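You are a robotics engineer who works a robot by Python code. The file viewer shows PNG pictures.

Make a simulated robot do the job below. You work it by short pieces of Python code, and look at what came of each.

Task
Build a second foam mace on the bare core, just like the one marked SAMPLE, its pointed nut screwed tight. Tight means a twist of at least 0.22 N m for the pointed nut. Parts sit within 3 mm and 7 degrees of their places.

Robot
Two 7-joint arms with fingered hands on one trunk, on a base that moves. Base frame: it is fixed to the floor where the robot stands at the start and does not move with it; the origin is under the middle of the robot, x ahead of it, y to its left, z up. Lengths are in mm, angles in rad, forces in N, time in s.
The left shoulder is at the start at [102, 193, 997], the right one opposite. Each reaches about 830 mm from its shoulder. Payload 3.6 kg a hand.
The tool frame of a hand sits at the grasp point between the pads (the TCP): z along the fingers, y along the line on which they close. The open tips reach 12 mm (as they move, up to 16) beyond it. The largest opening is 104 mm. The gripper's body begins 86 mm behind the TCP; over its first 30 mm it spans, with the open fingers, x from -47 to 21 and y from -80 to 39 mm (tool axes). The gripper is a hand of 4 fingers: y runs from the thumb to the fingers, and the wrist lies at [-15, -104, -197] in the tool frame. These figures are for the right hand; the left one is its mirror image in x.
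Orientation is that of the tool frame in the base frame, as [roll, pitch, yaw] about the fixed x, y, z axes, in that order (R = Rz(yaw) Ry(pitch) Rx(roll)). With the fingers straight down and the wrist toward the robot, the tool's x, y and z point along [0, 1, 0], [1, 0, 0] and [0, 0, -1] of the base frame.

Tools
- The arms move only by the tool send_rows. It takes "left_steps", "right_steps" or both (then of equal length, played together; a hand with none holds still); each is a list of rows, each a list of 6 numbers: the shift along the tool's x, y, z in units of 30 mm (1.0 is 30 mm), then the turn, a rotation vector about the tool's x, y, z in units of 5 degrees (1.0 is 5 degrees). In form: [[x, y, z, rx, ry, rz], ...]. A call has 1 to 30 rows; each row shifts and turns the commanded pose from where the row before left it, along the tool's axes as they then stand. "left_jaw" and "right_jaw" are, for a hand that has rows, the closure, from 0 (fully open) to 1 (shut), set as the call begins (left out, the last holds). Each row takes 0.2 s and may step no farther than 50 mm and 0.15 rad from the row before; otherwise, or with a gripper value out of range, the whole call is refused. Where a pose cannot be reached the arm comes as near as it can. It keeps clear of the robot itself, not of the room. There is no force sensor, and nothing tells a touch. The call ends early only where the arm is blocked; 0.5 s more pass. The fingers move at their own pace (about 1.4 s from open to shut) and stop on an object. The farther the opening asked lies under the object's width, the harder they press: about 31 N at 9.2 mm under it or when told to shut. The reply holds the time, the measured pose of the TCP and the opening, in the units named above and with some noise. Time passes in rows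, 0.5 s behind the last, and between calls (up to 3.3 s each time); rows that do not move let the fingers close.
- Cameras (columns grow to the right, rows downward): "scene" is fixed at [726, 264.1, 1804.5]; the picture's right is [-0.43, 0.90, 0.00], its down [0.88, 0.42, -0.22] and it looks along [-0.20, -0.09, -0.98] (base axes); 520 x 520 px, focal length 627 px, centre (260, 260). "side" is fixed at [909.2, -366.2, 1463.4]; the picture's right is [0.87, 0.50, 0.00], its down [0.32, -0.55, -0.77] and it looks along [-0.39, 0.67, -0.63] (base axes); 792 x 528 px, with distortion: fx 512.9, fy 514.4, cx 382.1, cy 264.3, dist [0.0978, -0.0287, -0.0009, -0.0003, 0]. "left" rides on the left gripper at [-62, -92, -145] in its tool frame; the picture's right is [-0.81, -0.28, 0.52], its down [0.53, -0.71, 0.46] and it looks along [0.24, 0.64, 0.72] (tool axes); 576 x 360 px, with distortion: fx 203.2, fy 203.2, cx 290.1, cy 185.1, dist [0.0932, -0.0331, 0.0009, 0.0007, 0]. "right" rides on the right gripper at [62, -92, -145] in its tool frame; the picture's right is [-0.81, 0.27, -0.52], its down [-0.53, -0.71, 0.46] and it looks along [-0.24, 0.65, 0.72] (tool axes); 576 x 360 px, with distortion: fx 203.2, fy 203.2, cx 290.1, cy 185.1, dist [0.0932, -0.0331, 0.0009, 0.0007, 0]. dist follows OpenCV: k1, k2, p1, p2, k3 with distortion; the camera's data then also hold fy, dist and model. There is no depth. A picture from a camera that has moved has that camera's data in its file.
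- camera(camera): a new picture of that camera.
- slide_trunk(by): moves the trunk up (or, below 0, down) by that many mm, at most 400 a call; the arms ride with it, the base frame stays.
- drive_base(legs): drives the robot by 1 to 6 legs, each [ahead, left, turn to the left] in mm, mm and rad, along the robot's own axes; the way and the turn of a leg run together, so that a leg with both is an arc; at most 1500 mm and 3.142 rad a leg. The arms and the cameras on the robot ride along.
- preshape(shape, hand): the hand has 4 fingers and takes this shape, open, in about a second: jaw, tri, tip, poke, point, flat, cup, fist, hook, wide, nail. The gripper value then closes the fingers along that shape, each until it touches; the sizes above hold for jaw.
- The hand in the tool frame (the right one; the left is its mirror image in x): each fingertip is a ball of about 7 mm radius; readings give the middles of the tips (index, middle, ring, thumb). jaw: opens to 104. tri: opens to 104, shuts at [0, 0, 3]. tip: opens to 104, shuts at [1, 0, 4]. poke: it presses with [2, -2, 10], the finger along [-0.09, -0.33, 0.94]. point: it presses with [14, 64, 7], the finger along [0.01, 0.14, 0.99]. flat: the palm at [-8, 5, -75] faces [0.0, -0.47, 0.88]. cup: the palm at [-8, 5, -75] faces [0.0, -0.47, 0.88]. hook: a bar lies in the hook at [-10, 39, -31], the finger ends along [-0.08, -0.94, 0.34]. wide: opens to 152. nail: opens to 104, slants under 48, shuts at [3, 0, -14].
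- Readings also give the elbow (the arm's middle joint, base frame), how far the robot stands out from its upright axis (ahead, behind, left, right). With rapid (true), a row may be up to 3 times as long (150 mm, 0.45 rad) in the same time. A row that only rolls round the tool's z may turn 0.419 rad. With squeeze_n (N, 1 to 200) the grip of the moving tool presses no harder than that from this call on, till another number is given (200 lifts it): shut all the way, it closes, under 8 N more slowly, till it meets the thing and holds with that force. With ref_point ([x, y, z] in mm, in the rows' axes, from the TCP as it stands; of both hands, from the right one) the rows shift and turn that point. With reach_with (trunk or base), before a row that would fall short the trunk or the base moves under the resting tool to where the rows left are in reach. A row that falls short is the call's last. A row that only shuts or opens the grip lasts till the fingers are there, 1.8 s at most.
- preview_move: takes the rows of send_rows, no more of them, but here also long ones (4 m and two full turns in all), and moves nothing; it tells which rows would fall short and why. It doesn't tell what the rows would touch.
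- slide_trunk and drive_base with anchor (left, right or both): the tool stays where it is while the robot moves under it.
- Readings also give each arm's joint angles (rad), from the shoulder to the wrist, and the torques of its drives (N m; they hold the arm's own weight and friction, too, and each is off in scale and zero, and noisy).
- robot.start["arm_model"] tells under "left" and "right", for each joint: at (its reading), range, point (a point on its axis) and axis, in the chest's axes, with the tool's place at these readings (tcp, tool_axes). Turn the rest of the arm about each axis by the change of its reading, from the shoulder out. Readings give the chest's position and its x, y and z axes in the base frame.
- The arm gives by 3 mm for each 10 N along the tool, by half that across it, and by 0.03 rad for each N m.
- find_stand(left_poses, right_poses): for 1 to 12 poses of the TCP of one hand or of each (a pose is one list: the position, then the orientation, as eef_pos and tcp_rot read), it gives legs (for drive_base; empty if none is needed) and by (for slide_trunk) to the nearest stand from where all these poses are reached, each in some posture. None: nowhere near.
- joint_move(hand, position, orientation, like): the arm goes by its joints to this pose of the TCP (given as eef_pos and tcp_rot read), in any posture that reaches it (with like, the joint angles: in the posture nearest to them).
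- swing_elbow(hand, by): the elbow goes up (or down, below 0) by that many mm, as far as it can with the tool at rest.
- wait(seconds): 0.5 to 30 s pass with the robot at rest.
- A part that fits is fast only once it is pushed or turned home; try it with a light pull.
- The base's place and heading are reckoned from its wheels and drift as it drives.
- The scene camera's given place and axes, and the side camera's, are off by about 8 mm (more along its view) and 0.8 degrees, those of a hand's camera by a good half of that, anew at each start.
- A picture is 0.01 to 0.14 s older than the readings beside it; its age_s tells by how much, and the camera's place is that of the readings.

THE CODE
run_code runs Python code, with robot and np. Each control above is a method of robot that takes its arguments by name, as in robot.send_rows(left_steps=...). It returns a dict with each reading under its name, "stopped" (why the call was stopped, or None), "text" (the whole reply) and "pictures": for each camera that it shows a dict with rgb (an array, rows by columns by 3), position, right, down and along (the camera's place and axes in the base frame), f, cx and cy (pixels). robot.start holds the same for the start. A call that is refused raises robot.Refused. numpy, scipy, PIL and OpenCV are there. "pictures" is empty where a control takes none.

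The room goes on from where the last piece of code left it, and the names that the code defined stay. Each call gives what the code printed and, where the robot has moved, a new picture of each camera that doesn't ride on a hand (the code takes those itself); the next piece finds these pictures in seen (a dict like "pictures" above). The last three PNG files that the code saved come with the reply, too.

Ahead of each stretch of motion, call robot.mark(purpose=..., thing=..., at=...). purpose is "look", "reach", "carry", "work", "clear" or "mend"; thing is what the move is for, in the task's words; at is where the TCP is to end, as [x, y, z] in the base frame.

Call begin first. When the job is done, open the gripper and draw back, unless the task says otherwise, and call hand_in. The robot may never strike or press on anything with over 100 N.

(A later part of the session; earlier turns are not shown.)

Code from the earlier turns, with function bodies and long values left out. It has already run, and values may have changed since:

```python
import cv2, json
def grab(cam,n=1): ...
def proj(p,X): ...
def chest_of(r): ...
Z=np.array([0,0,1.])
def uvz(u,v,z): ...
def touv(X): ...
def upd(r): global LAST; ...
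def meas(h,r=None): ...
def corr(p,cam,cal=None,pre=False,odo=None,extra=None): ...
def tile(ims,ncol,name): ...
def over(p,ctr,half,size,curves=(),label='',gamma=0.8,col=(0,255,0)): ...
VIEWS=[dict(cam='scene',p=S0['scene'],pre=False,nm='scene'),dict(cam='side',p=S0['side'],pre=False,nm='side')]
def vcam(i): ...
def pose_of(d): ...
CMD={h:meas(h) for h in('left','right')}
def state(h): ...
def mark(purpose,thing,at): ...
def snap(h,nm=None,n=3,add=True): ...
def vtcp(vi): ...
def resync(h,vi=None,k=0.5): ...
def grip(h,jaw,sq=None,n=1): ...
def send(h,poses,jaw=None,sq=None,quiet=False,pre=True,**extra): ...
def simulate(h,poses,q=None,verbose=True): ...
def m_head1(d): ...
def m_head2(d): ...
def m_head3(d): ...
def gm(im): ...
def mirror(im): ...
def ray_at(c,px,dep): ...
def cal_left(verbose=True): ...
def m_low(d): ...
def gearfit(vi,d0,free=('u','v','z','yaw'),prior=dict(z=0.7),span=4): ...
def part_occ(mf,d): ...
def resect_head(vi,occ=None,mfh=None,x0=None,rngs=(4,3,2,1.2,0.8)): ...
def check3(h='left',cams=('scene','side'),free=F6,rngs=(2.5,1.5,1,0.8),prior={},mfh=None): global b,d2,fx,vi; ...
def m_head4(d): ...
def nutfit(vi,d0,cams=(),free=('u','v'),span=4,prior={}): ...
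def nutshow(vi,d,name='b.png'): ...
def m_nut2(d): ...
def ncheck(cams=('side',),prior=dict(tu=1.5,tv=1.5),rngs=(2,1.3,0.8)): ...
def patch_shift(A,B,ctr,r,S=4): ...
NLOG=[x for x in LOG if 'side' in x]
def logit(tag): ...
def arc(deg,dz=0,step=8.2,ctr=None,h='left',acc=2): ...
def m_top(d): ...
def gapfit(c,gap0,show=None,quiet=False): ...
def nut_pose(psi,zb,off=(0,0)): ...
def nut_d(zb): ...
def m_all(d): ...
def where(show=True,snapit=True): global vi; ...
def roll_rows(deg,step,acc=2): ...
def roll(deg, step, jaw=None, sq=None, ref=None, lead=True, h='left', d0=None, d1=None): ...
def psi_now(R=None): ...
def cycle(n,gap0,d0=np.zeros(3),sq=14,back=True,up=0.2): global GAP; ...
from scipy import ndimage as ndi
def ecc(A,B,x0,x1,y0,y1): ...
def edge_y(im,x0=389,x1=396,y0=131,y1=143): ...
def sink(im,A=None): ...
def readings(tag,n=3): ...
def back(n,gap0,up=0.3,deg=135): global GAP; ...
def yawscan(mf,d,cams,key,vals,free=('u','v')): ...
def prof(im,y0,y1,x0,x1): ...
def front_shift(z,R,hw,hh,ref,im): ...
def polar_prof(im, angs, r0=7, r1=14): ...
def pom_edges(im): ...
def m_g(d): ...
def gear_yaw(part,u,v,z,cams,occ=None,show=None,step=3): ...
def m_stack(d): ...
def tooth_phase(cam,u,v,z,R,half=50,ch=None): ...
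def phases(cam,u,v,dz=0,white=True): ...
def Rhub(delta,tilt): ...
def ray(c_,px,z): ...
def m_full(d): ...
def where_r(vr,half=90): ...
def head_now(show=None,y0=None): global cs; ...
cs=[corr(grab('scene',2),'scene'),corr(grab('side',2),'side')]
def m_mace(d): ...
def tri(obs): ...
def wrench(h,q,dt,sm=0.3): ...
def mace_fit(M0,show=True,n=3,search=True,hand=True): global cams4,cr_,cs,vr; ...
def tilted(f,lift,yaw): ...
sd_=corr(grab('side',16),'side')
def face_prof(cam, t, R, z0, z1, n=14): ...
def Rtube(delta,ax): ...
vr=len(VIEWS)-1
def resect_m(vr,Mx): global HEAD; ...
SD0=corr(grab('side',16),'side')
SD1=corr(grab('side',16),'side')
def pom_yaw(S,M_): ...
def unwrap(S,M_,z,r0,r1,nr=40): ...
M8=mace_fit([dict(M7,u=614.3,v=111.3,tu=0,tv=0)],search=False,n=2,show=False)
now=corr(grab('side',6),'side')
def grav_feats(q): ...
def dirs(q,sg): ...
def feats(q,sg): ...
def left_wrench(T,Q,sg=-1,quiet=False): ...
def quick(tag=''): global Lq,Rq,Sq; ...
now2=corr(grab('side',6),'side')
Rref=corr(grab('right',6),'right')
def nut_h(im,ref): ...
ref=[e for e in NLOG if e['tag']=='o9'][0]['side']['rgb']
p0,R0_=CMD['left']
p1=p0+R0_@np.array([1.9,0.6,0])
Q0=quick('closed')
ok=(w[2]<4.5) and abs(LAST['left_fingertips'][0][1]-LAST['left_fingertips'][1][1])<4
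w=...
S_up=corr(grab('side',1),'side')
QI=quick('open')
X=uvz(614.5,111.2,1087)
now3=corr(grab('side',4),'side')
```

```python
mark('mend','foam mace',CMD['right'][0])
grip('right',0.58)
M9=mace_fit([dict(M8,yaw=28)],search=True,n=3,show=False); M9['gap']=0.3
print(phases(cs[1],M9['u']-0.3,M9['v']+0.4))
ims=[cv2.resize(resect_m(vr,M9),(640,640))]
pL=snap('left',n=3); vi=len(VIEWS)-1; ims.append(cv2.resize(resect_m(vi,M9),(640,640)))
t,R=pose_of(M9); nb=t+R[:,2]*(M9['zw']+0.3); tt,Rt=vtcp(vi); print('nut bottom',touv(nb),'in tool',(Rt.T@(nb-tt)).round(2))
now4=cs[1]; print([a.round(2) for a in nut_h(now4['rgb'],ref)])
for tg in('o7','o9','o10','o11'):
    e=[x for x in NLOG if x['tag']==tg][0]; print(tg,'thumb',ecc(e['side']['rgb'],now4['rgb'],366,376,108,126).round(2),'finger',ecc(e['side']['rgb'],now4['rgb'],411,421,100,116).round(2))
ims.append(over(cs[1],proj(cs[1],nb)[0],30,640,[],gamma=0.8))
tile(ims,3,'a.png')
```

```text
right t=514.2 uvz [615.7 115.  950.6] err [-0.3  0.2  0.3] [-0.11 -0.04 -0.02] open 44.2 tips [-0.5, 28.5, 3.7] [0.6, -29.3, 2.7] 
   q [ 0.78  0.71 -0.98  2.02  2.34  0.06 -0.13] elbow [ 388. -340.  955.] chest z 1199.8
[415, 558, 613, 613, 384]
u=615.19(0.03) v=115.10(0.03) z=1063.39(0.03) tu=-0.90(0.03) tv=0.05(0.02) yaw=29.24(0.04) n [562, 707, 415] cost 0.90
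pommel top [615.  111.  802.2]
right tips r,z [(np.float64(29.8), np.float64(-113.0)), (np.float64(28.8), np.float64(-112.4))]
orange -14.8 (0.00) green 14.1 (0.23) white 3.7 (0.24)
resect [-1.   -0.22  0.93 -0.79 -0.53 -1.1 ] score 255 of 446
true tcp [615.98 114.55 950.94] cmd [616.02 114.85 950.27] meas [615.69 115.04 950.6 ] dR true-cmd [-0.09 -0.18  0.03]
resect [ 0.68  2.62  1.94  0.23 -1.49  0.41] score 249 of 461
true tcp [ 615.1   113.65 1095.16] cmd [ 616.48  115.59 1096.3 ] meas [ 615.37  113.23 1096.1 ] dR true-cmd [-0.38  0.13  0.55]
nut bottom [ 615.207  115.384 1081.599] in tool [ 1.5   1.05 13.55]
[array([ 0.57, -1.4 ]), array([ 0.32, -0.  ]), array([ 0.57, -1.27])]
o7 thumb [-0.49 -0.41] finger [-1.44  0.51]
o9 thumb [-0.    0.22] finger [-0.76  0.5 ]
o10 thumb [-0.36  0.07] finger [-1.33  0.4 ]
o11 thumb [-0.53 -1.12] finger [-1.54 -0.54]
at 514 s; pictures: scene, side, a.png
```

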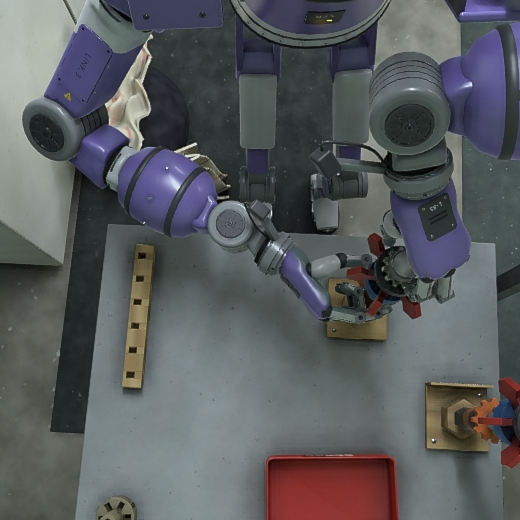

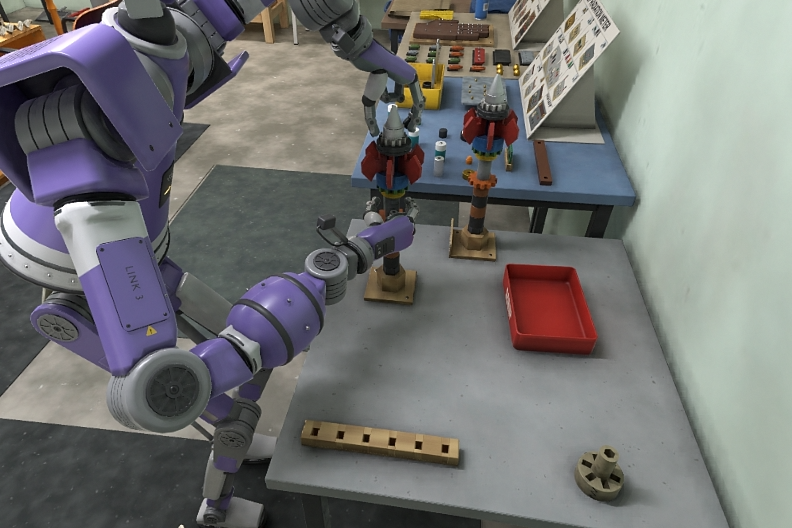

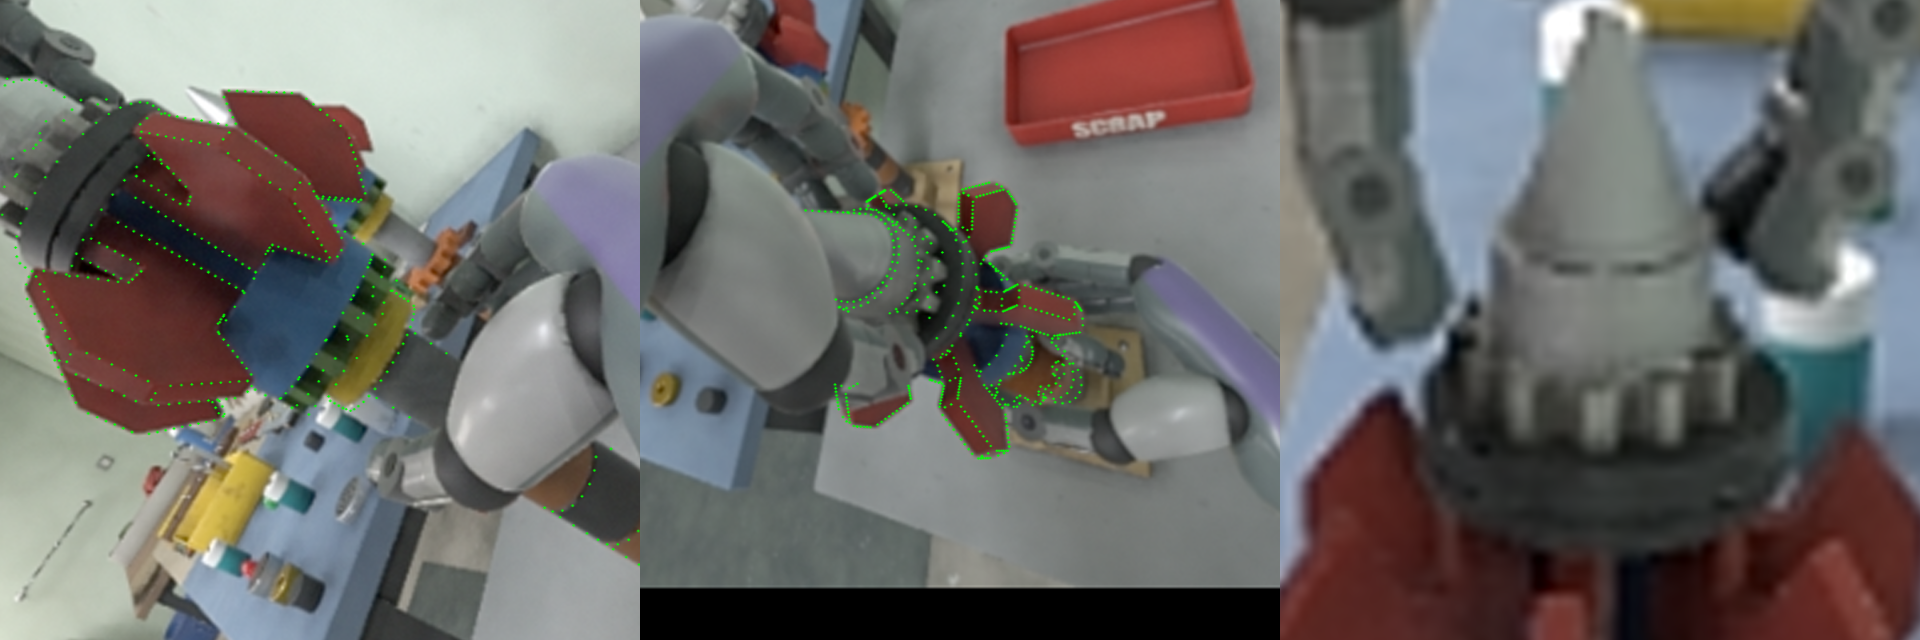

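```python
p0,R0_=CMD['left']; p1=p0+R0_@np.array([1.6,1.2,0])+Z*0.8
mark('work','pointed nut',p1)
send('left',[(p1,R0_)],quiet=True)
grip('left',0.79,14); print(LAST['left_fingertips']); w=left_wrench([LAST['left_joint torques']],[LAST['left_joint angles']],0)
S_a=corr(grab('side',1),'side'); X=uvz(614.5,113,1087)
if w[2]<4.0:
    roll(-45,10,lead=False,d0=uvz(-0.3,-1.8,-0.4),d1=uvz(-0.3,-1.7,-0.4)); print(LAST['left_fingertips']); w=left_wrench([LAST['left_joint torques']],[LAST['left_joint angles']],-1)
    Q1=quick('45')
    if w[2]>7: grip('left',0.54); print('opened')
else:
    grip('left',0.54); print('opened'); Q1=quick('open')
tile([over(S_a,proj(S_a,X)[0],26,640,[],gamma=0.8,label='closed')]+Q1,2,'a.png')
```

```text
{"left joints allow a turn about the tool's z of": [4.712, -1.745]}
left t=516.1 uvz [ 615.3  116.  1097.2] err [-1.4 -1.6  0.1] [-0.49  0.15  0.34] open 29.7 tips [-8.4, 22.4, 4.5] [-0.1, -20.2, 2.2] 
   q [ 2.61  0.49 -1.77  2.21  1.48 -1.67  2.1 ] elbow [ 481.  360. 1348.] chest z 1199.8
[[-8.4, 22.4, 4.5], [8.5, 21.8, 3.6], [25.4, -7.1, -59.8], [-0.1, -20.2, 2.2]]
force tool [ 0.4 -0.1  0.5] Mz 0.010 +- 0.052 dt [ 0.05 -0.12  0.31 -0.06 -0.14  0.03  0.02]
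left t=517.8 uvz [ 615.   110.7 1104. ] err [-1.6 -2.1  7.7] [-0.32 -0.31  0.36] open 25.7 tips [-7.3, 17.3, 3.6] [0.5, -13.0, 0.9] 
   q [ 2.53  0.78 -1.69  2.3   1.38 -1.28  1.27] elbow [ 445.  436. 1303.] chest z 1199.5
   tq [2.45, -2.47, -1.9, 1.58, 0.87, -0.32, -0.05]
[[-7.3, 17.3, 3.6], [9.2, 21.2, 3.5], [25.0, -4.6, -66.9], [0.5, -13.0, 0.9]]
force tool [  1.3  -3.9 -24.5] Mz -0.099 +- 0.053 dt [-7.97 -1.72 -8.13  2.47  1.57 -0.56 -0.04]
45 head shift px [-0.64  1.23] flange [-2.58 -0.18]
left t=520.0 uvz [ 613.8  112.3 1095.6] err [-2.8 -0.5 -0.7] [-0.13  0.19  0.36] open 46.8 tips [-8.9, 31.0, 4.6] [-0.3, -32.4, 2.6] 
   q [ 2.52  0.78 -1.7   2.31  1.37 -1.27  1.28] elbow [ 449.  432. 1301.] chest z 1198.8
opened
at 520 s; pictures: scene, side, a.png
```

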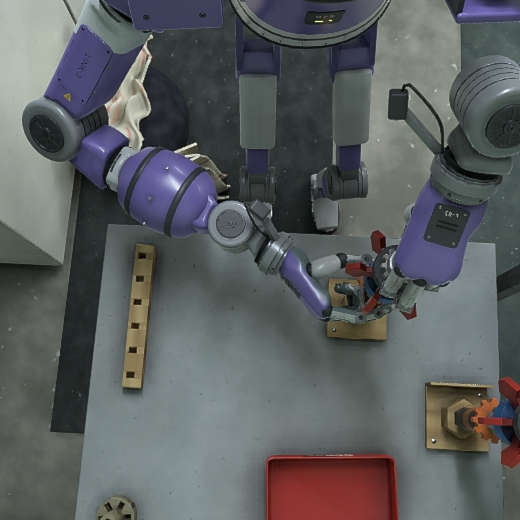

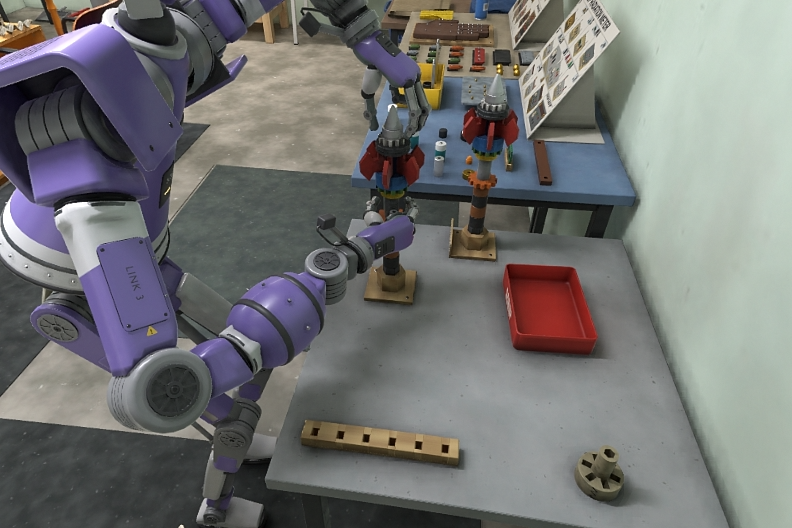

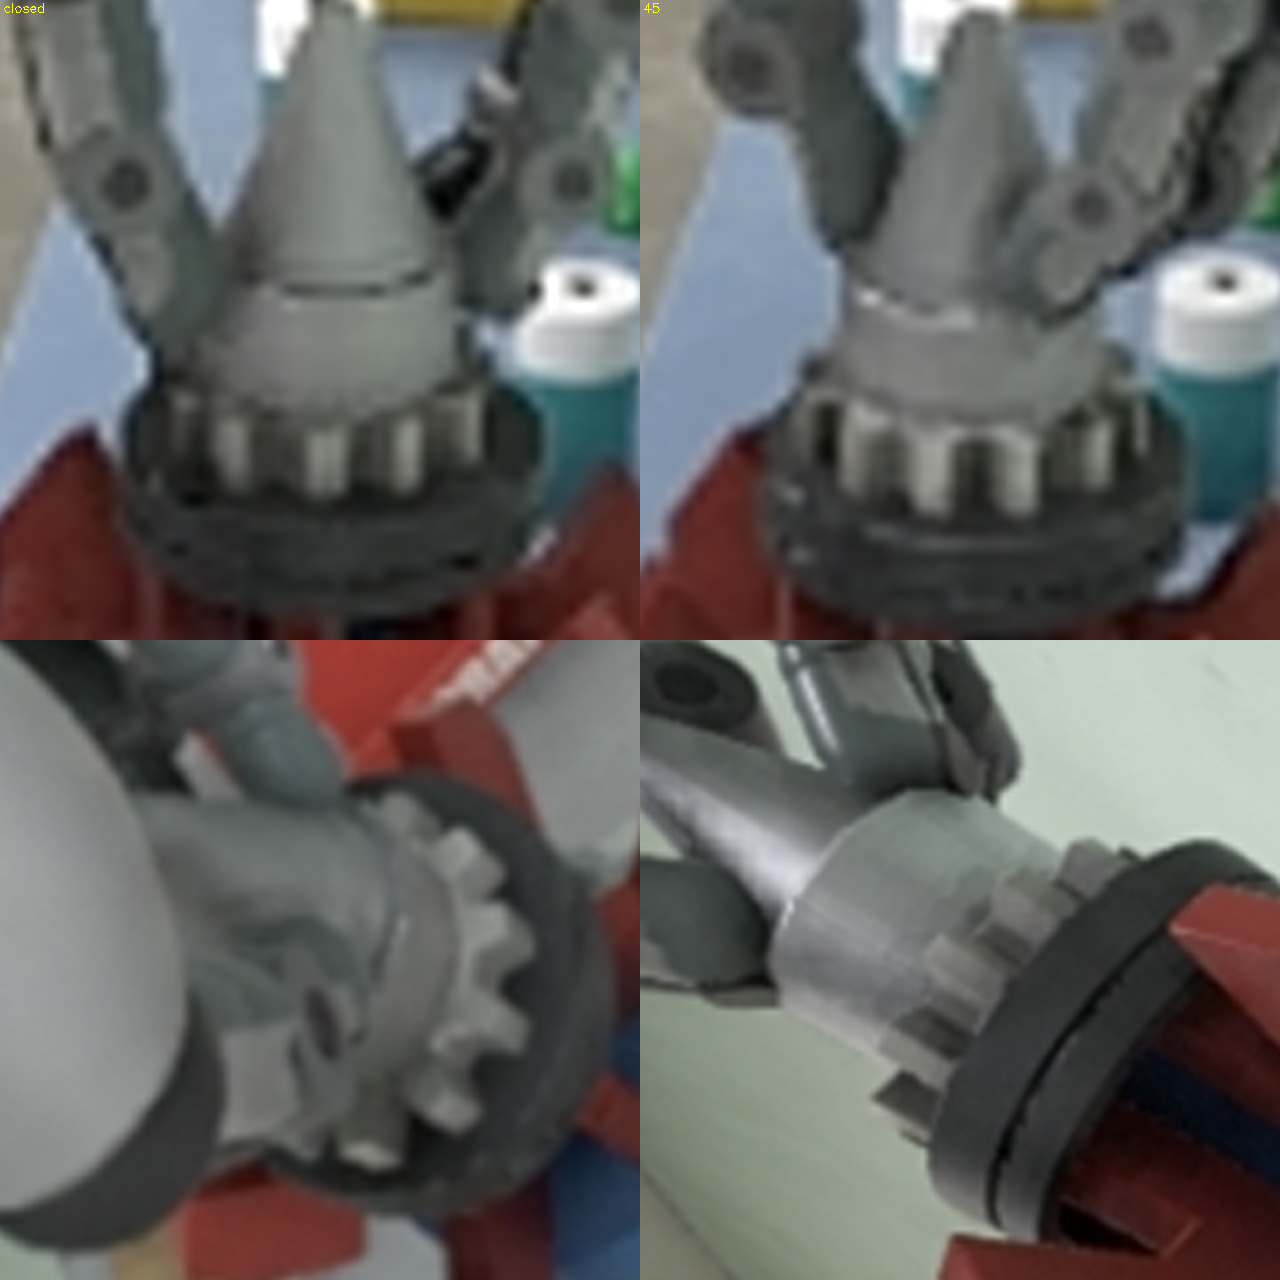

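```python
vr_b=vr; M_b=dict(M9); vi_b=vi; side_b=now4
M10=mace_fit([dict(M9,u=614.5,v=111.3,z=1062.5,tu=0,yaw=22)],search=True,n=6,show=False); M10['gap']=0.3
print(phases(cs[1],M10['u']-0.3,M10['v']+0.4)); print([a.round(2) for a in nut_h(cs[1]['rgb'],ref)])
pr=snap('right',n=8); vr=len(VIEWS)-1; im=resect_m(vr,M10); pL=snap('left',n=8); vi=len(VIEWS)-1; im=resect_m(vi,M10)
ims=[]
for v_,M_ in((vr_b,M_b),(vr,M10),(vi_b,M_b),(vi,M10)):
    c_=vcam(v_); t,R=pose_of(M_); X=t+R[:,2]*28; ims.append(over(c_,proj(c_,X)[0],38 if v_ in(vr_b,vr) else 28,900,[],gamma=0.9))
tile(ims,2,'a.png')
```

```text
[423, 452, 573, 550, 416]
u=614.21(0.03) v=112.00(0.04) z=1063.33(0.02) tu=-0.10(0.03) tv=-0.27(0.02) yaw=23.80(0.04) n [498, 738, 451] cost 1.00
pommel top [615.5 111.6 802.1]
right tips r,z [(np.float64(31.4), np.float64(-113.1)), (np.float64(27.8), np.float64(-112.1))]
orange 11.4 (0.00) green 8.5 (0.14) white -5.1 (0.28)
[array([-1.03, -1.48]), array([-0.51, -0.18]), array([-0.19, -0.46])]
resect [-0.42 -0.12 -0.13 -1.02 -0.12 -1.12] score 243 of 452
true tcp [616.29 113.97 951.27] cmd [616.02 114.85 950.27] meas [616.49 115.14 950.7 ] dR true-cmd [-0.11 -0.16  0.02]
resect [ 1.5  -0.78 -0.43  0.46 -0.7   0.37] score 197 of 366
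true tcp [ 614.41  109.01 1096.14] cmd [ 616.6   112.75 1096.3 ] meas [ 613.78  112.26 1095.6 ] dR true-cmd [-0.05  0.12  0.44]
at 520 s; pictures: a.png
```

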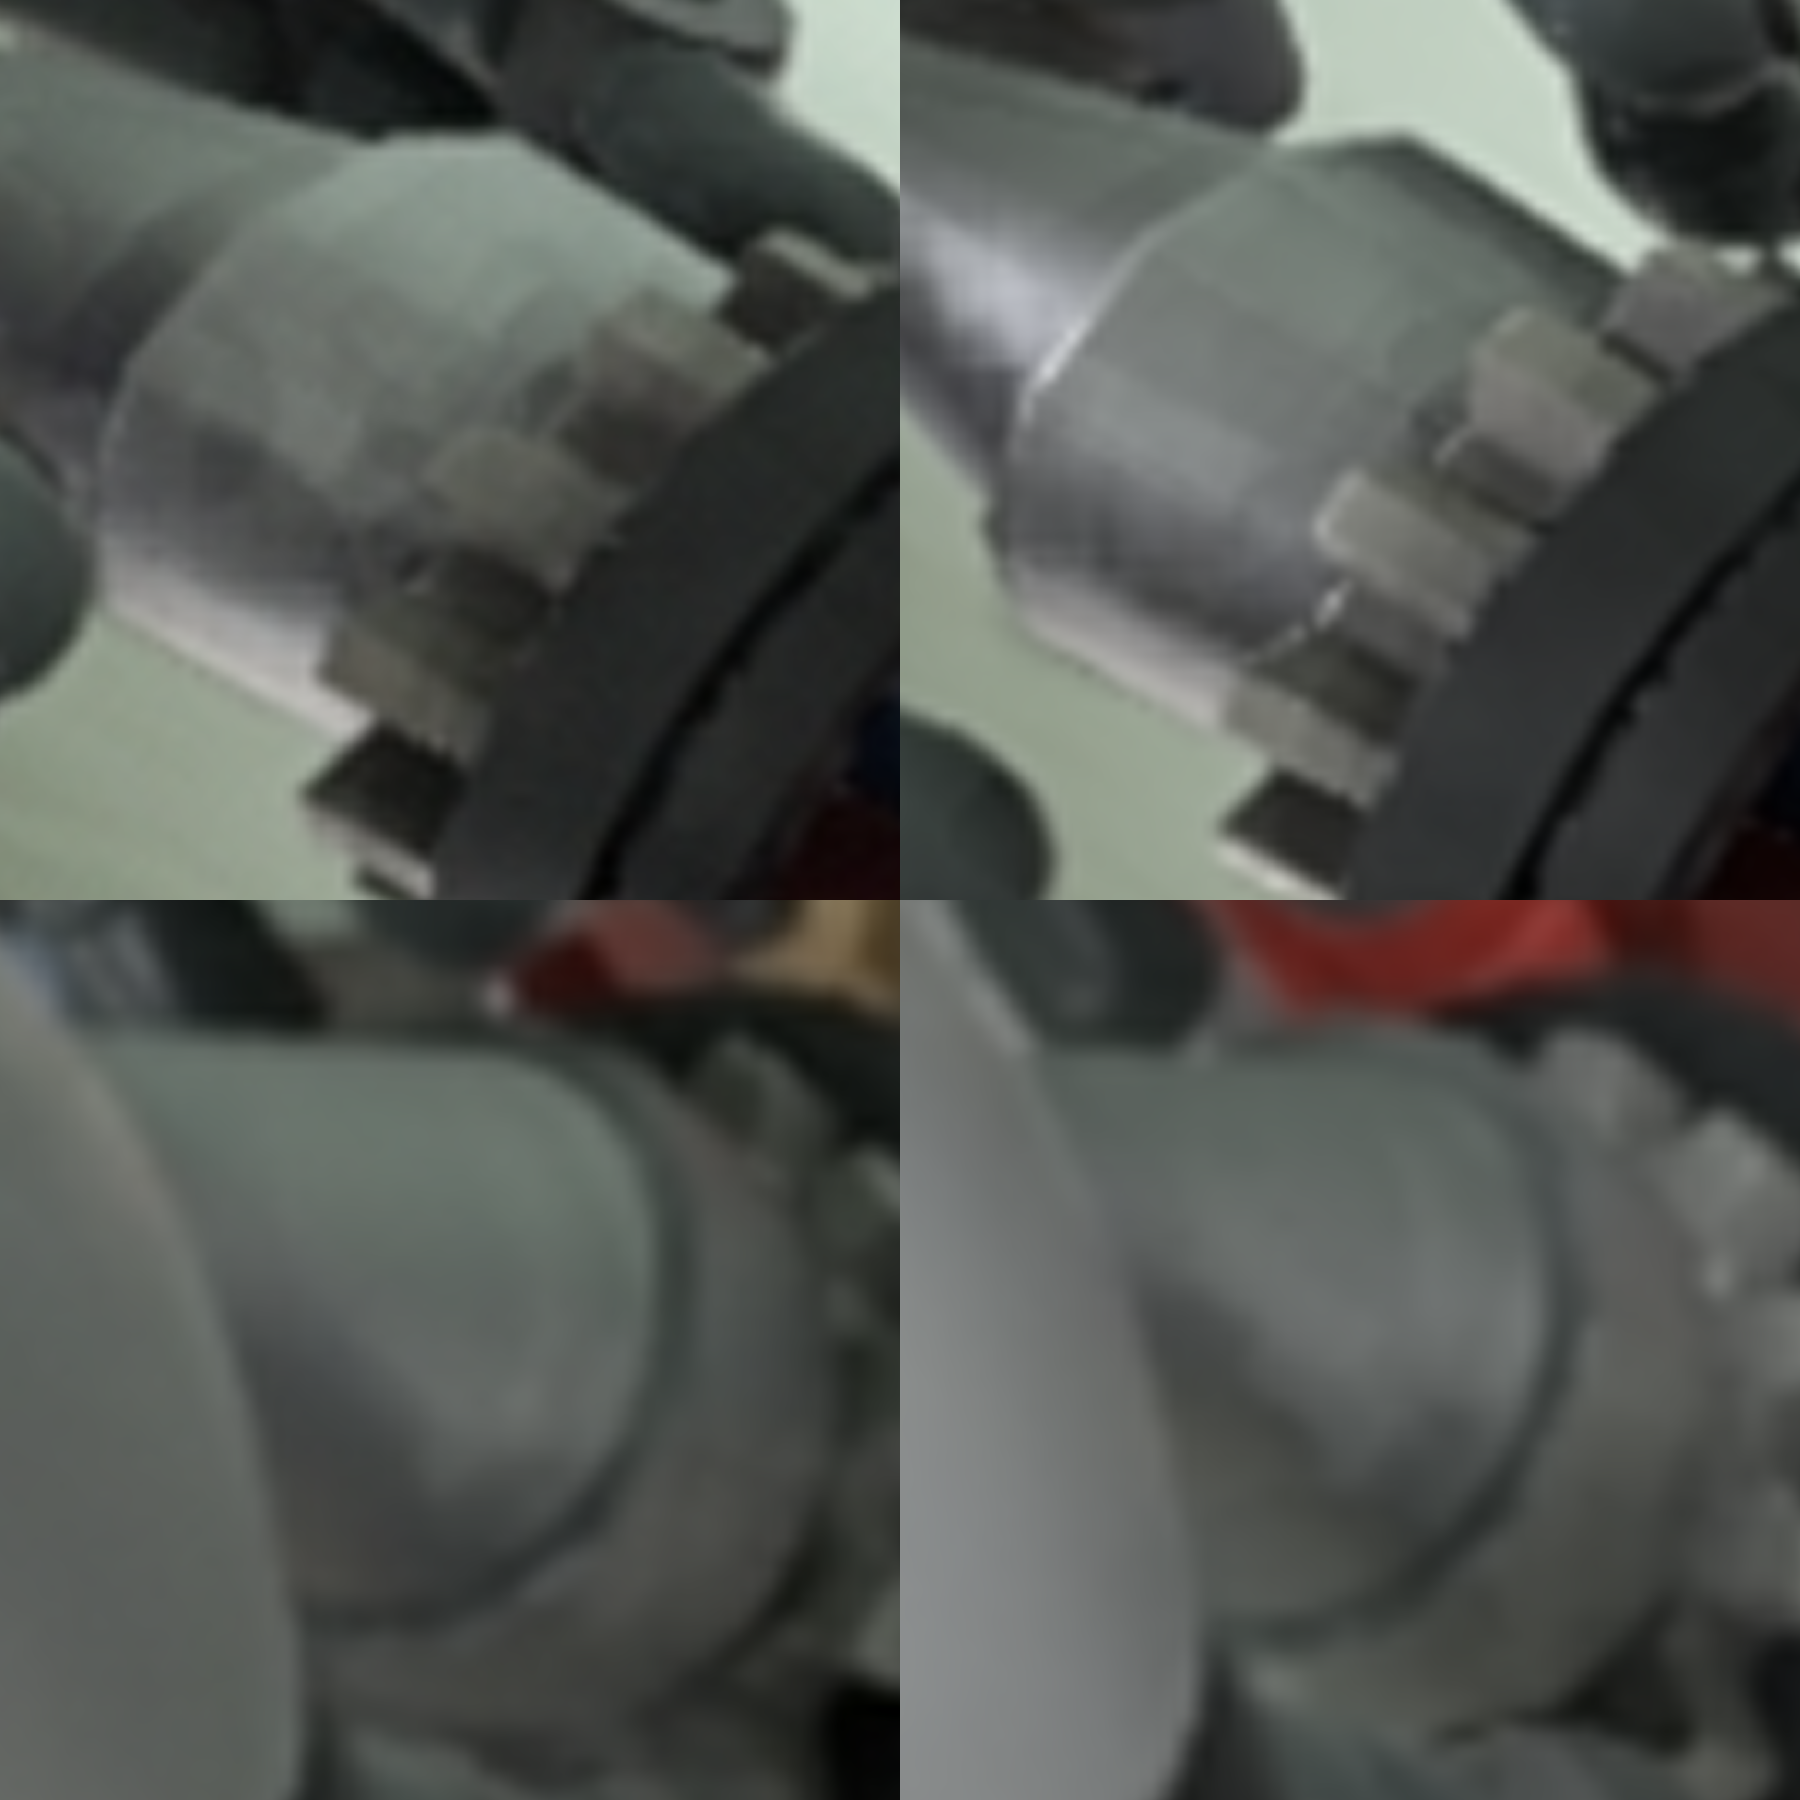

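```python
def gon(n,R): a_=np.arange(n)*2*np.pi/n; return np.c_[R*np.cos(a_),R*np.sin(a_)]
def nut_yaw(c_,M_,show=None,tag=''):
    t,R=pose_of(dict(M_,yaw=0)); im=np.asarray(c_['rgb'],np.float32)
    dv=(c_['position']-t)@R; az=np.degrees(np.arctan2(dv[1],dv[0])); an=az+np.linspace(-70,70,141)
    def pts(y,x):
        ph=(an-y)%30-15; r=(17.4+x[3])*np.cos(np.radians(15))/np.cos(np.radians(ph))
        return t+np.c_[x[0]+r*np.cos(np.radians(an)),x[1]+r*np.sin(np.radians(an)),np.full(len(an),33.0+x[2])]@R.T
    g=ndi.gaussian_filter(np.log(im.mean(2)+5),0.5); gy,gx=np.gradient(g); out=[]
    def score(y,x):
        uv=proj(c_,pts(y,x)); T=np.gradient(uv,axis=0); T/=np.linalg.norm(T,axis=1,keepdims=True)
        e=ndi.map_coordinates(gx,[uv[:,1],uv[:,0]],order=1)*T[:,1]-ndi.map_coordinates(gy,[uv[:,1],uv[:,0]],order=1)*T[:,0]
        return np.tanh(np.abs(e)/0.08).mean()
    from scipy.optimize import minimize
    for y in range(0,30,2):
        b=min((minimize(lambda x:-score(y,x)+0.002*(x[0]**2+x[1]**2+x[2]**2)+0.05*x[3]**2,[0,0,z0,0],method='Powell',options=dict(maxfev=250,xtol=0.03)) for z0 in(-0.7,0.7)),key=lambda r:r.fun); out.append((-b.fun,y,b.x))
    s=np.array([o[0] for o in out]); F=(s*np.exp(1j*np.radians(12*np.arange(0,30,2)))).mean(); y=np.degrees(np.angle(F))/12%30; best=max(out,key=lambda o:o[0])
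    print(tag,'corner at %.1f (amp %.3f) best %d'%(y,abs(F),best[1]),s.round(2).tolist(),best[2].round(1))
    if show is not None: X=t+R[:,2]*28; show.append(over(c_,proj(c_,X)[0],38,640,[proj(c_,pts(best[1],best[2]))[::3]],gamma=0.9,label=tag))
    return y
ims=[]
y0=nut_yaw(vcam(vr_b),M_b,ims,'before'); y1=nut_yaw(vcam(vr),M10,ims,'after'); y2=nut_yaw(Rref,M8,ims,'after try 2')
tile(ims,3,'a.png')
```

```text
before corner at 21.8 (amp 0.008) best 24 [0.83, 0.82, 0.82, 0.82, 0.82, 0.82, 0.83, 0.83, 0.84, 0.84, 0.85, 0.85, 0.85, 0.85, 0.84] [-0.7 -0.4  0.7  0.2]
after corner at 13.8 (amp 0.004) best 14 [0.81, 0.81, 0.8, 0.8, 0.81, 0.82, 0.82, 0.83, 0.82, 0.82, 0.81, 0.8, 0.81, 0.81, 0.81] [-0.  -0.6  0.3  0. ]
after try 2 corner at 19.3 (amp 0.003) best 20 [0.77, 0.76, 0.76, 0.77, 0.77, 0.76, 0.76, 0.77, 0.77, 0.78, 0.78, 0.77, 0.76, 0.77, 0.77] [ 1.3 -0.8  0.5  0.1]
at 520 s; pictures: a.png
```

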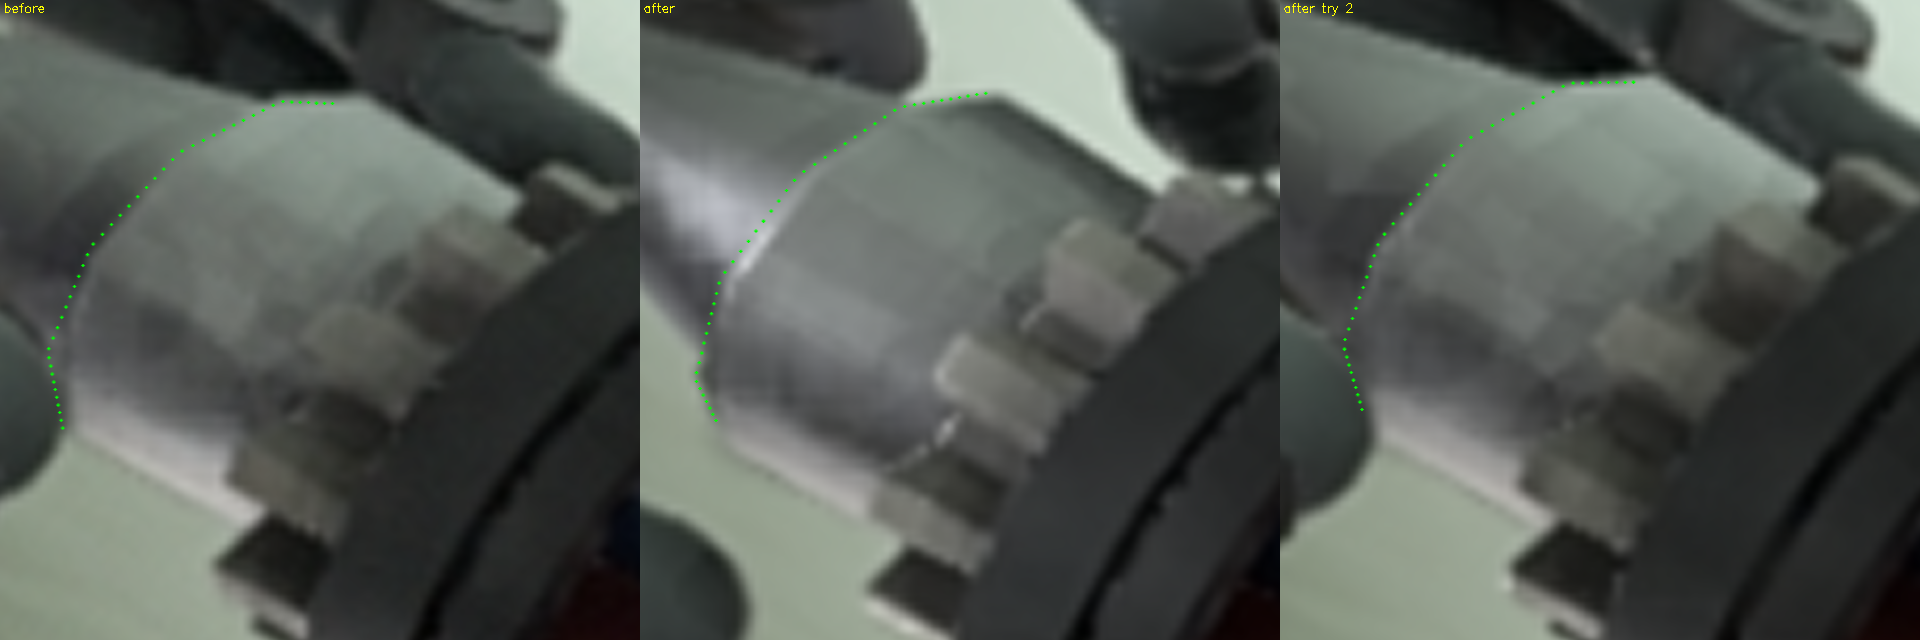

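```python
X=uvz(614.3,111.3,795); x0,y0=np.round(proj(sd_,X)[0]).astype(int)
L_=[('o10',[e for e in NLOG if e['tag']=='o10'][0]['side']),('o11',[e for e in NLOG if e['tag']=='o11'][0]['side']),('SD0',SD0),('SD1',SD1),('now',now),('now2',now2),('now3',now3),('before',side_b),('after',cs[1])]
for nm,S in L_: print('%7s'%nm,np.asarray(S['rgb'])[y0+3:y0+8,x0-9:x0+11].mean((0,2)).round(0).astype(int).tolist())
tile([over(S,proj(S,X)[0],14,480,[],gamma=0.5,label=nm) for nm,S in L_[1:]],4,'a.png')
```

```text
o10 [136, 137, 137, 130, 116, 98, 83, 67, 51, 34, 32, 33, 22, 25, 27, 30, 31, 42, 55, 55]
    o11 [135, 137, 135, 128, 112, 95, 81, 63, 48, 33, 32, 32, 21, 25, 27, 30, 31, 43, 55, 55]
    SD0 [74, 64, 50, 32, 19, 20, 20, 19, 20, 21, 21, 21, 19, 23, 26, 29, 29, 44, 55, 53]
    SD1 [75, 65, 50, 37, 18, 20, 19, 18, 19, 20, 20, 20, 16, 25, 27, 30, 30, 44, 56, 54]
    now [72, 62, 47, 36, 18, 20, 19, 18, 19, 20, 20, 20, 16, 25, 26, 29, 29, 43, 56, 54]
   now2 [72, 63, 49, 36, 18, 19, 18, 18, 18, 19, 20, 20, 16, 24, 26, 29, 30, 41, 54, 53]
   now3 [72, 62, 49, 31, 19, 19, 19, 18, 19, 20, 21, 21, 19, 23, 26, 29, 31, 44, 57, 54]
 before [73, 64, 49, 36, 18, 20, 19, 18, 18, 19, 19, 21, 16, 25, 26, 29, 30, 41, 54, 53]
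  after [77, 67, 53, 38, 19, 20, 19, 18, 19, 19, 20, 20, 17, 24, 27, 31, 32, 45, 57, 54]
at 520 s; pictures: a.png
```

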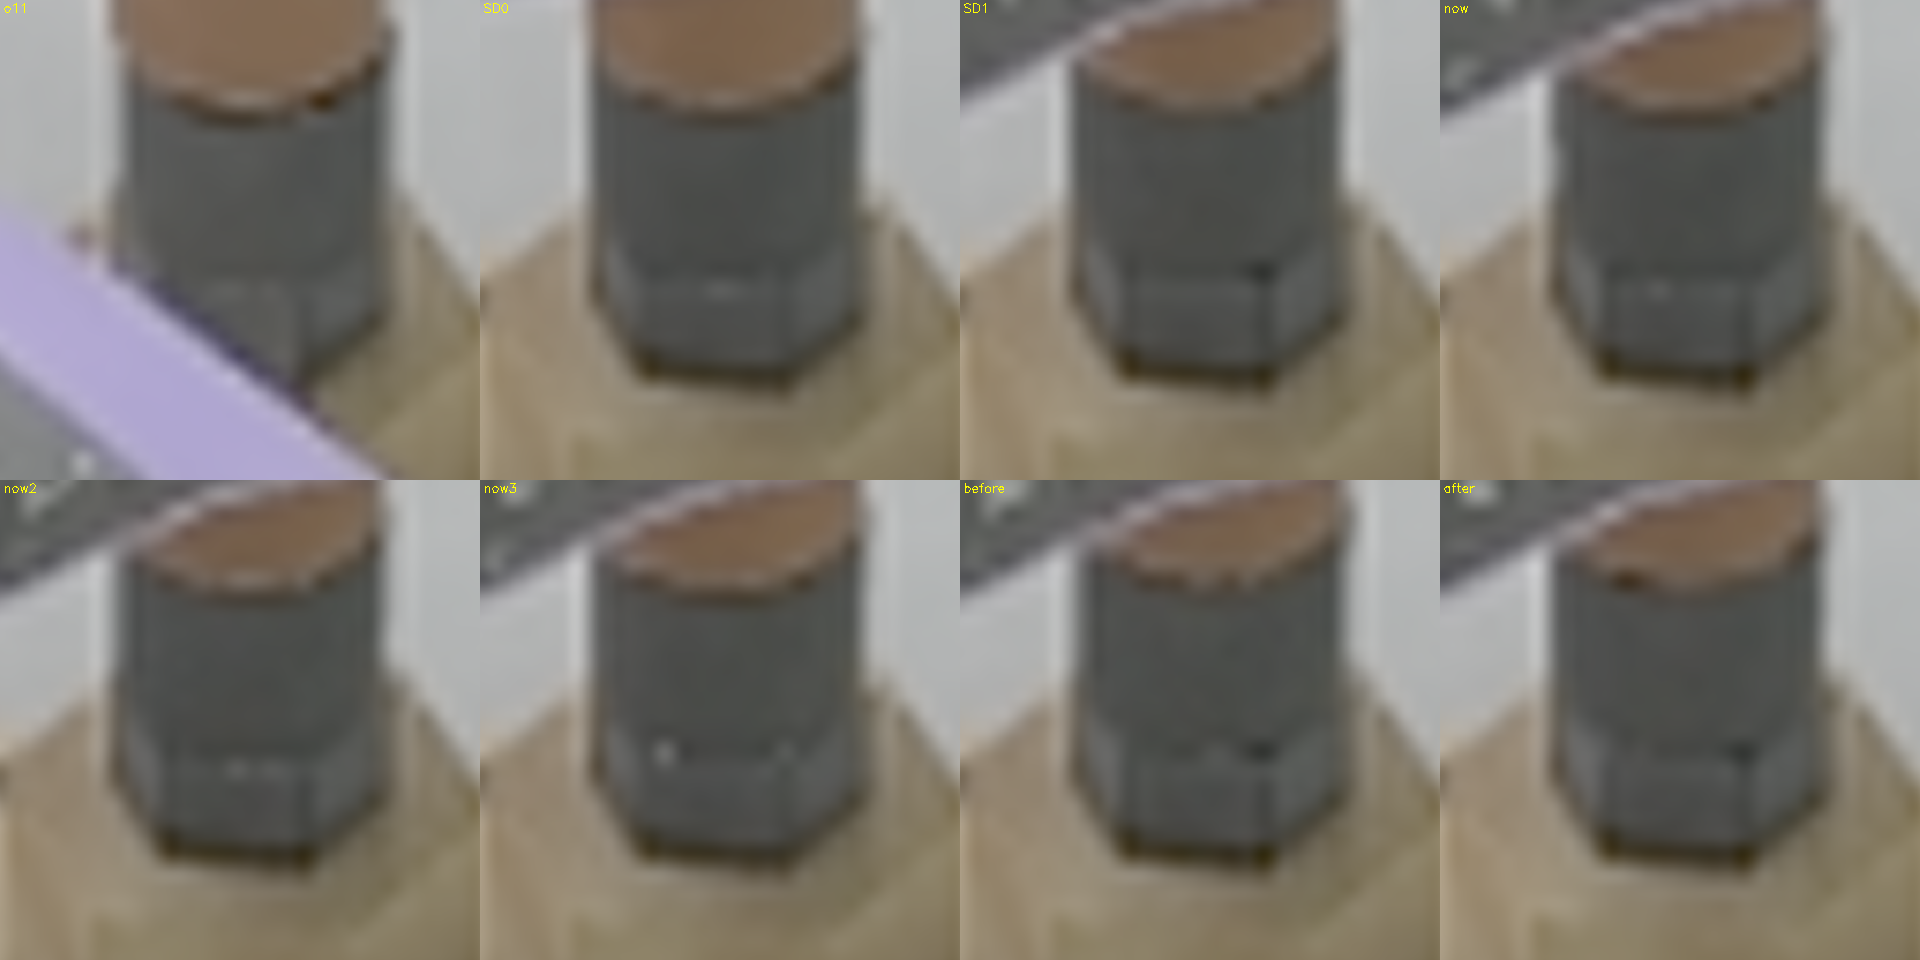

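```python
SA_=corr(grab('side',12),'side')
def vprof(S,z,R,half=5,w=3):
    dirc=(S['position']-uvz(614.5,111.3,z)); dirc[2]=0; dirc/=np.linalg.norm(dirc); x,y=proj(S,uvz(614.5,111.3,z)+dirc*R)[0]; x=int(round(x)); y=int(round(y))
    return np.asarray(S['rgb'])[y-half:y+half+1,x-w:x+w+1].mean((1,2)).round(0).astype(int).tolist()
o9=[e for e in NLOG if e['tag']=='o9'][0]['side']; o2=[e for e in NLOG if e['tag']=='o2'][0]['side']
LL=[('o2',o2),('o9',o9)]+L_[:-1]+[('after',SA_)]
for lab,z,R_ in(('pommel top',801,15),('brown/black',828,16.3),('cap bottom',1057,29.5),('shoulder',1095,17)):
    print(lab)
    for nm,S in LL: print('  %7s'%nm,vprof(S,z,R_))
tile([over(S,proj(S,uvz(614.5,111.3,1080))[0],32,640,[],gamma=0.75,label=nm) for nm,S in(LL[3],LL[6],LL[-1])],3,'a.png')
```

```text
pommel top
       o2 [27, 27, 26, 26, 25, 35, 30, 31, 41, 57, 78]
       o9 [27, 27, 27, 26, 25, 28, 31, 31, 42, 60, 80]
      o10 [27, 27, 27, 26, 25, 29, 31, 30, 38, 55, 75]
      o11 [27, 27, 27, 26, 25, 31, 30, 29, 37, 52, 73]
      SD0 [22, 22, 22, 21, 21, 28, 24, 23, 22, 19, 11]
      SD1 [22, 22, 22, 21, 18, 25, 23, 22, 21, 18, 10]
      now [21, 21, 21, 21, 19, 26, 23, 22, 21, 18, 10]
     now2 [22, 22, 22, 20, 19, 28, 23, 21, 21, 18, 10]
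     now3 [22, 22, 22, 20, 21, 25, 24, 22, 21, 19, 11]
   before [22, 22, 22, 21, 19, 25, 22, 21, 21, 18, 10]
    after [22, 22, 22, 21, 19, 25, 23, 22, 21, 18, 10]
brown/black
       o2 [46, 46, 45, 45, 37, 20, 28, 28, 28, 27, 27]
       o9 [46, 46, 45, 45, 38, 19, 28, 29, 28, 27, 27]
      o10 [46, 46, 45, 45, 38, 19, 28, 28, 28, 27, 27]
      o11 [46, 46, 45, 45, 39, 19, 28, 29, 28, 27, 27]
      SD0 [40, 40, 40, 40, 36, 19, 23, 23, 23, 22, 22]
      SD1 [38, 38, 38, 39, 32, 22, 22, 23, 22, 22, 22]
      now [43, 38, 38, 39, 36, 17, 22, 22, 22, 21, 21]
     now2 [39, 37, 38, 38, 39, 19, 23, 23, 23, 22, 22]
     now3 [40, 38, 38, 39, 36, 18, 22, 23, 22, 22, 22]
   before [40, 39, 39, 40, 26, 22, 24, 23, 23, 22, 22]
    after [37, 38, 38, 39, 27, 22, 23, 23, 23, 22, 22]
cap bottom
       o2 [32, 33, 24, 31, 31, 29, 19, 15, 18, 20, 25]
       o9 [31, 33, 28, 30, 32, 26, 19, 18, 19, 24, 27]
      o10 [32, 33, 27, 30, 31, 25, 19, 18, 19, 24, 28]
      o11 [32, 33, 23, 29, 30, 24, 16, 18, 18, 18, 17]
      SD0 [33, 33, 22, 28, 30, 26, 12, 10, 11, 11, 11]
      SD1 [33, 27, 27, 29, 29, 24, 20, 20, 20, 20, 19]
      now [34, 35, 23, 31, 31, 30, 20, 17, 19, 20, 23]
     now2 [34, 36, 21, 33, 32, 26, 16, 14, 17, 21, 23]
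     now3 [33, 34, 22, 28, 31, 30, 23, 21, 21, 24, 30]
   before [29, 24, 31, 30, 27, 21, 22, 23, 38, 39, 39]
    after [36, 28, 30, 31, 31, 21, 17, 19, 19, 18, 18]
shoulder
       o2 [104, 79, 97, 110, 108, 108, 108, 108, 108, 106, 107]
       o9 [115, 104, 105, 93, 80, 109, 108, 108, 108, 106, 104]
      o10 [116, 108, 104, 104, 63, 111, 110, 110, 109, 107, 103]
      o11 [119, 113, 104, 106, 68, 105, 108, 108, 107, 106, 102]
      SD0 [124, 117, 110, 109, 73, 102, 104, 105, 104, 102, 98]
      SD1 [121, 111, 112, 83, 91, 105, 103, 102, 101, 100, 98]
      now [118, 113, 104, 106, 72, 96, 100, 103, 101, 99, 96]
     now2 [118, 111, 105, 105, 58, 102, 103, 102, 100, 98, 95]
     now3 [116, 112, 101, 105, 87, 93, 97, 100, 99, 96, 93]
   before [101, 102, 75, 104, 107, 107, 109, 107, 105, 102, 95]
    after [100, 94, 97, 71, 109, 94, 94, 94, 93, 92, 90]
at 520 s; pictures: a.png
```

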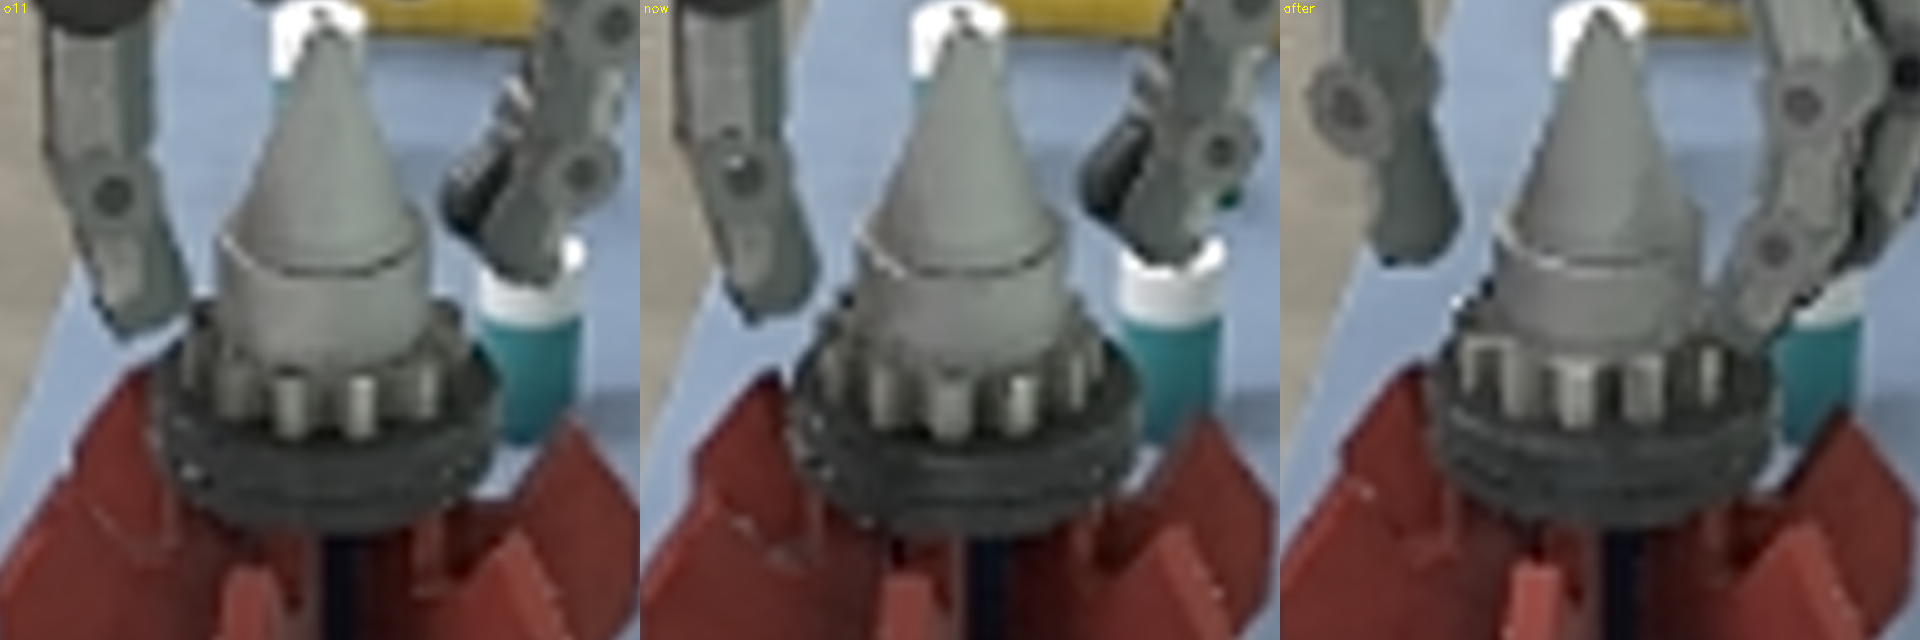

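```python
resync('right',vr,1.0)
axc=uvz(614.6,111.6,950); p0,R0_=CMD['right']; print((R0_.T@(axc-p0)).round(1))
pl=arc(12,0,step=4,ctr=axc,h='right',acc=2); print(len(pl)); CH=chest_of(LAST); simulate('right',pl)
mark('mend','blue hub',pl[-1][0])
grip('right',0.87,12)
send('right',pl); print(LAST['right_joint torques'])
grip('right',0.6)
def survey(M0,tag):
    global vr,vi,pr,pL
    Mx=mace_fit([M0],search=True,n=4,show=False); Mx['gap']=0.3
    print(phases(cs[1],Mx['u']-0.3,Mx['v']+0.4,Mx['z']-1062.4))
    pr=snap('right',n=6); vr=len(VIEWS)-1; resect_m(vr,Mx); ims=[]; y=nut_yaw(vcam(vr),Mx,ims,tag)
    pL=snap('left',n=4); vi=len(VIEWS)-1; ims.append(cv2.resize(resect_m(vi,Mx),(640,640)))
    t,R=pose_of(Mx); nb=t+R[:,2]*(Mx['zw']+0.3); tt,Rt=vtcp(vi); pm,Rm=meas('left'); print('nut bottom',touv(nb).round(1),'in tool',(Rt.T@(nb-tt)).round(2),'by reading',(Rm.T@(nb-pm)).round(2))
    ims.append(over(cs[1],proj(cs[1],nb)[0],32,640,[],gamma=0.8)); tile(ims,3,'a.png'); SURV[tag]=dict(M=Mx,side=cs[1],scene=cs[0],vr=vr,vi=vi,nut=y); return Mx
SURV={}
M11=survey(dict(M10,yaw=30),'lead')
```

```text
[-1.3 -2.  -2.2]
4
end q [ 0.87  0.71 -0.96  1.9   2.39 -0.24 -0.1 ] elbow [ 409. -338.  964.] min margin 0.47 err 0.0 torso 413 clear [-33. 139. 130.]
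right t=521.4 uvz [616.7 115.2 950.9] err [ 0.4  1.2 -0.4] [ 0.08  0.07 -0.03] open 21.8 tips [1.1, 15.3, 2.7] [-1.0, -17.2, 2.5] 
   q [ 0.78  0.71 -0.98  2.02  2.35  0.06 -0.13] elbow [ 388. -343.  957.] chest z 1198.9
{"right joints allow a turn about the tool's z of": [3.316, -2.793]}
right t=522.6 uvz [616.3 115.4 950.5] err [ 0.5  1.2 -0.8] [ 0.09  0.14 -0.16] open 18.1 tips [0.7, 11.7, 3.3] [1.1, -16.1, 1.8] 
   q [ 0.86  0.7  -0.95  1.9   2.38 -0.24 -0.09] elbow [ 408. -336.  965.] chest z 1198.9
[7.48, 1.16, 4.66, 5.97, 0.21, -0.03, -0.15]
right t=524.1 uvz [616.4 115.1 950.5] err [ 0.6  0.8 -0.8] [ 0.09  0.14 -0.16] open 41.9 tips [1.2, 28.7, 4.3] [-0.1, -29.0, 2.4] 
   q [ 0.86  0.7  -0.95  1.9   2.38 -0.24 -0.09] elbow [ 408. -336.  965.] chest z 1198.9
[370, 447, 442, 504, 515]
u=613.49(0.03) v=112.80(0.04) z=1063.07(0.03) tu=-0.45(0.03) tv=-0.52(0.02) yaw=34.40(0.04) n [499, 699, 412] cost 0.94
pommel top [615.9 110.7 801.9]
right tips r,z [(np.float64(32.2), np.float64(-111.4)), (np.float64(26.7), np.float64(-112.6))]
orange 1.5 (0.04) green -10.6 (0.22) white 4.4 (0.21)
resect [-1.43 -0.    1.51 -1.09  0.44 -2.88] score 219 of 417
true tcp [616.28 115.91 951.03] cmd [615.76 114.27 951.27] meas [616.36 115.09 950.5 ] dR true-cmd [ 0.   -0.   -0.08]
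lead corner at 26.9 (amp 0.008) best 24 [0.79, 0.79, 0.79, 0.79, 0.78, 0.77, 0.77, 0.77, 0.77, 0.78, 0.78, 0.8, 0.81, 0.8, 0.8] [ 0.6 -1.4 -0.6  0.3]
resect [-0.08 -0.33 -0.84  0.18 -0.76 -0.63] score 221 of 396
true tcp [ 614.75  110.53 1096.99] cmd [ 616.6   112.75 1096.3 ] meas [ 614.14  112.33 1095.5 ] dR true-cmd [-0.1   0.13  0.56]
nut bottom [ 613.3  112.9 1081.3] in tool [ 2.01 -1.95 15.71] by reading [ 0.41 -0.89 14.22]
at 524 s; pictures: scene, side, a.png
```

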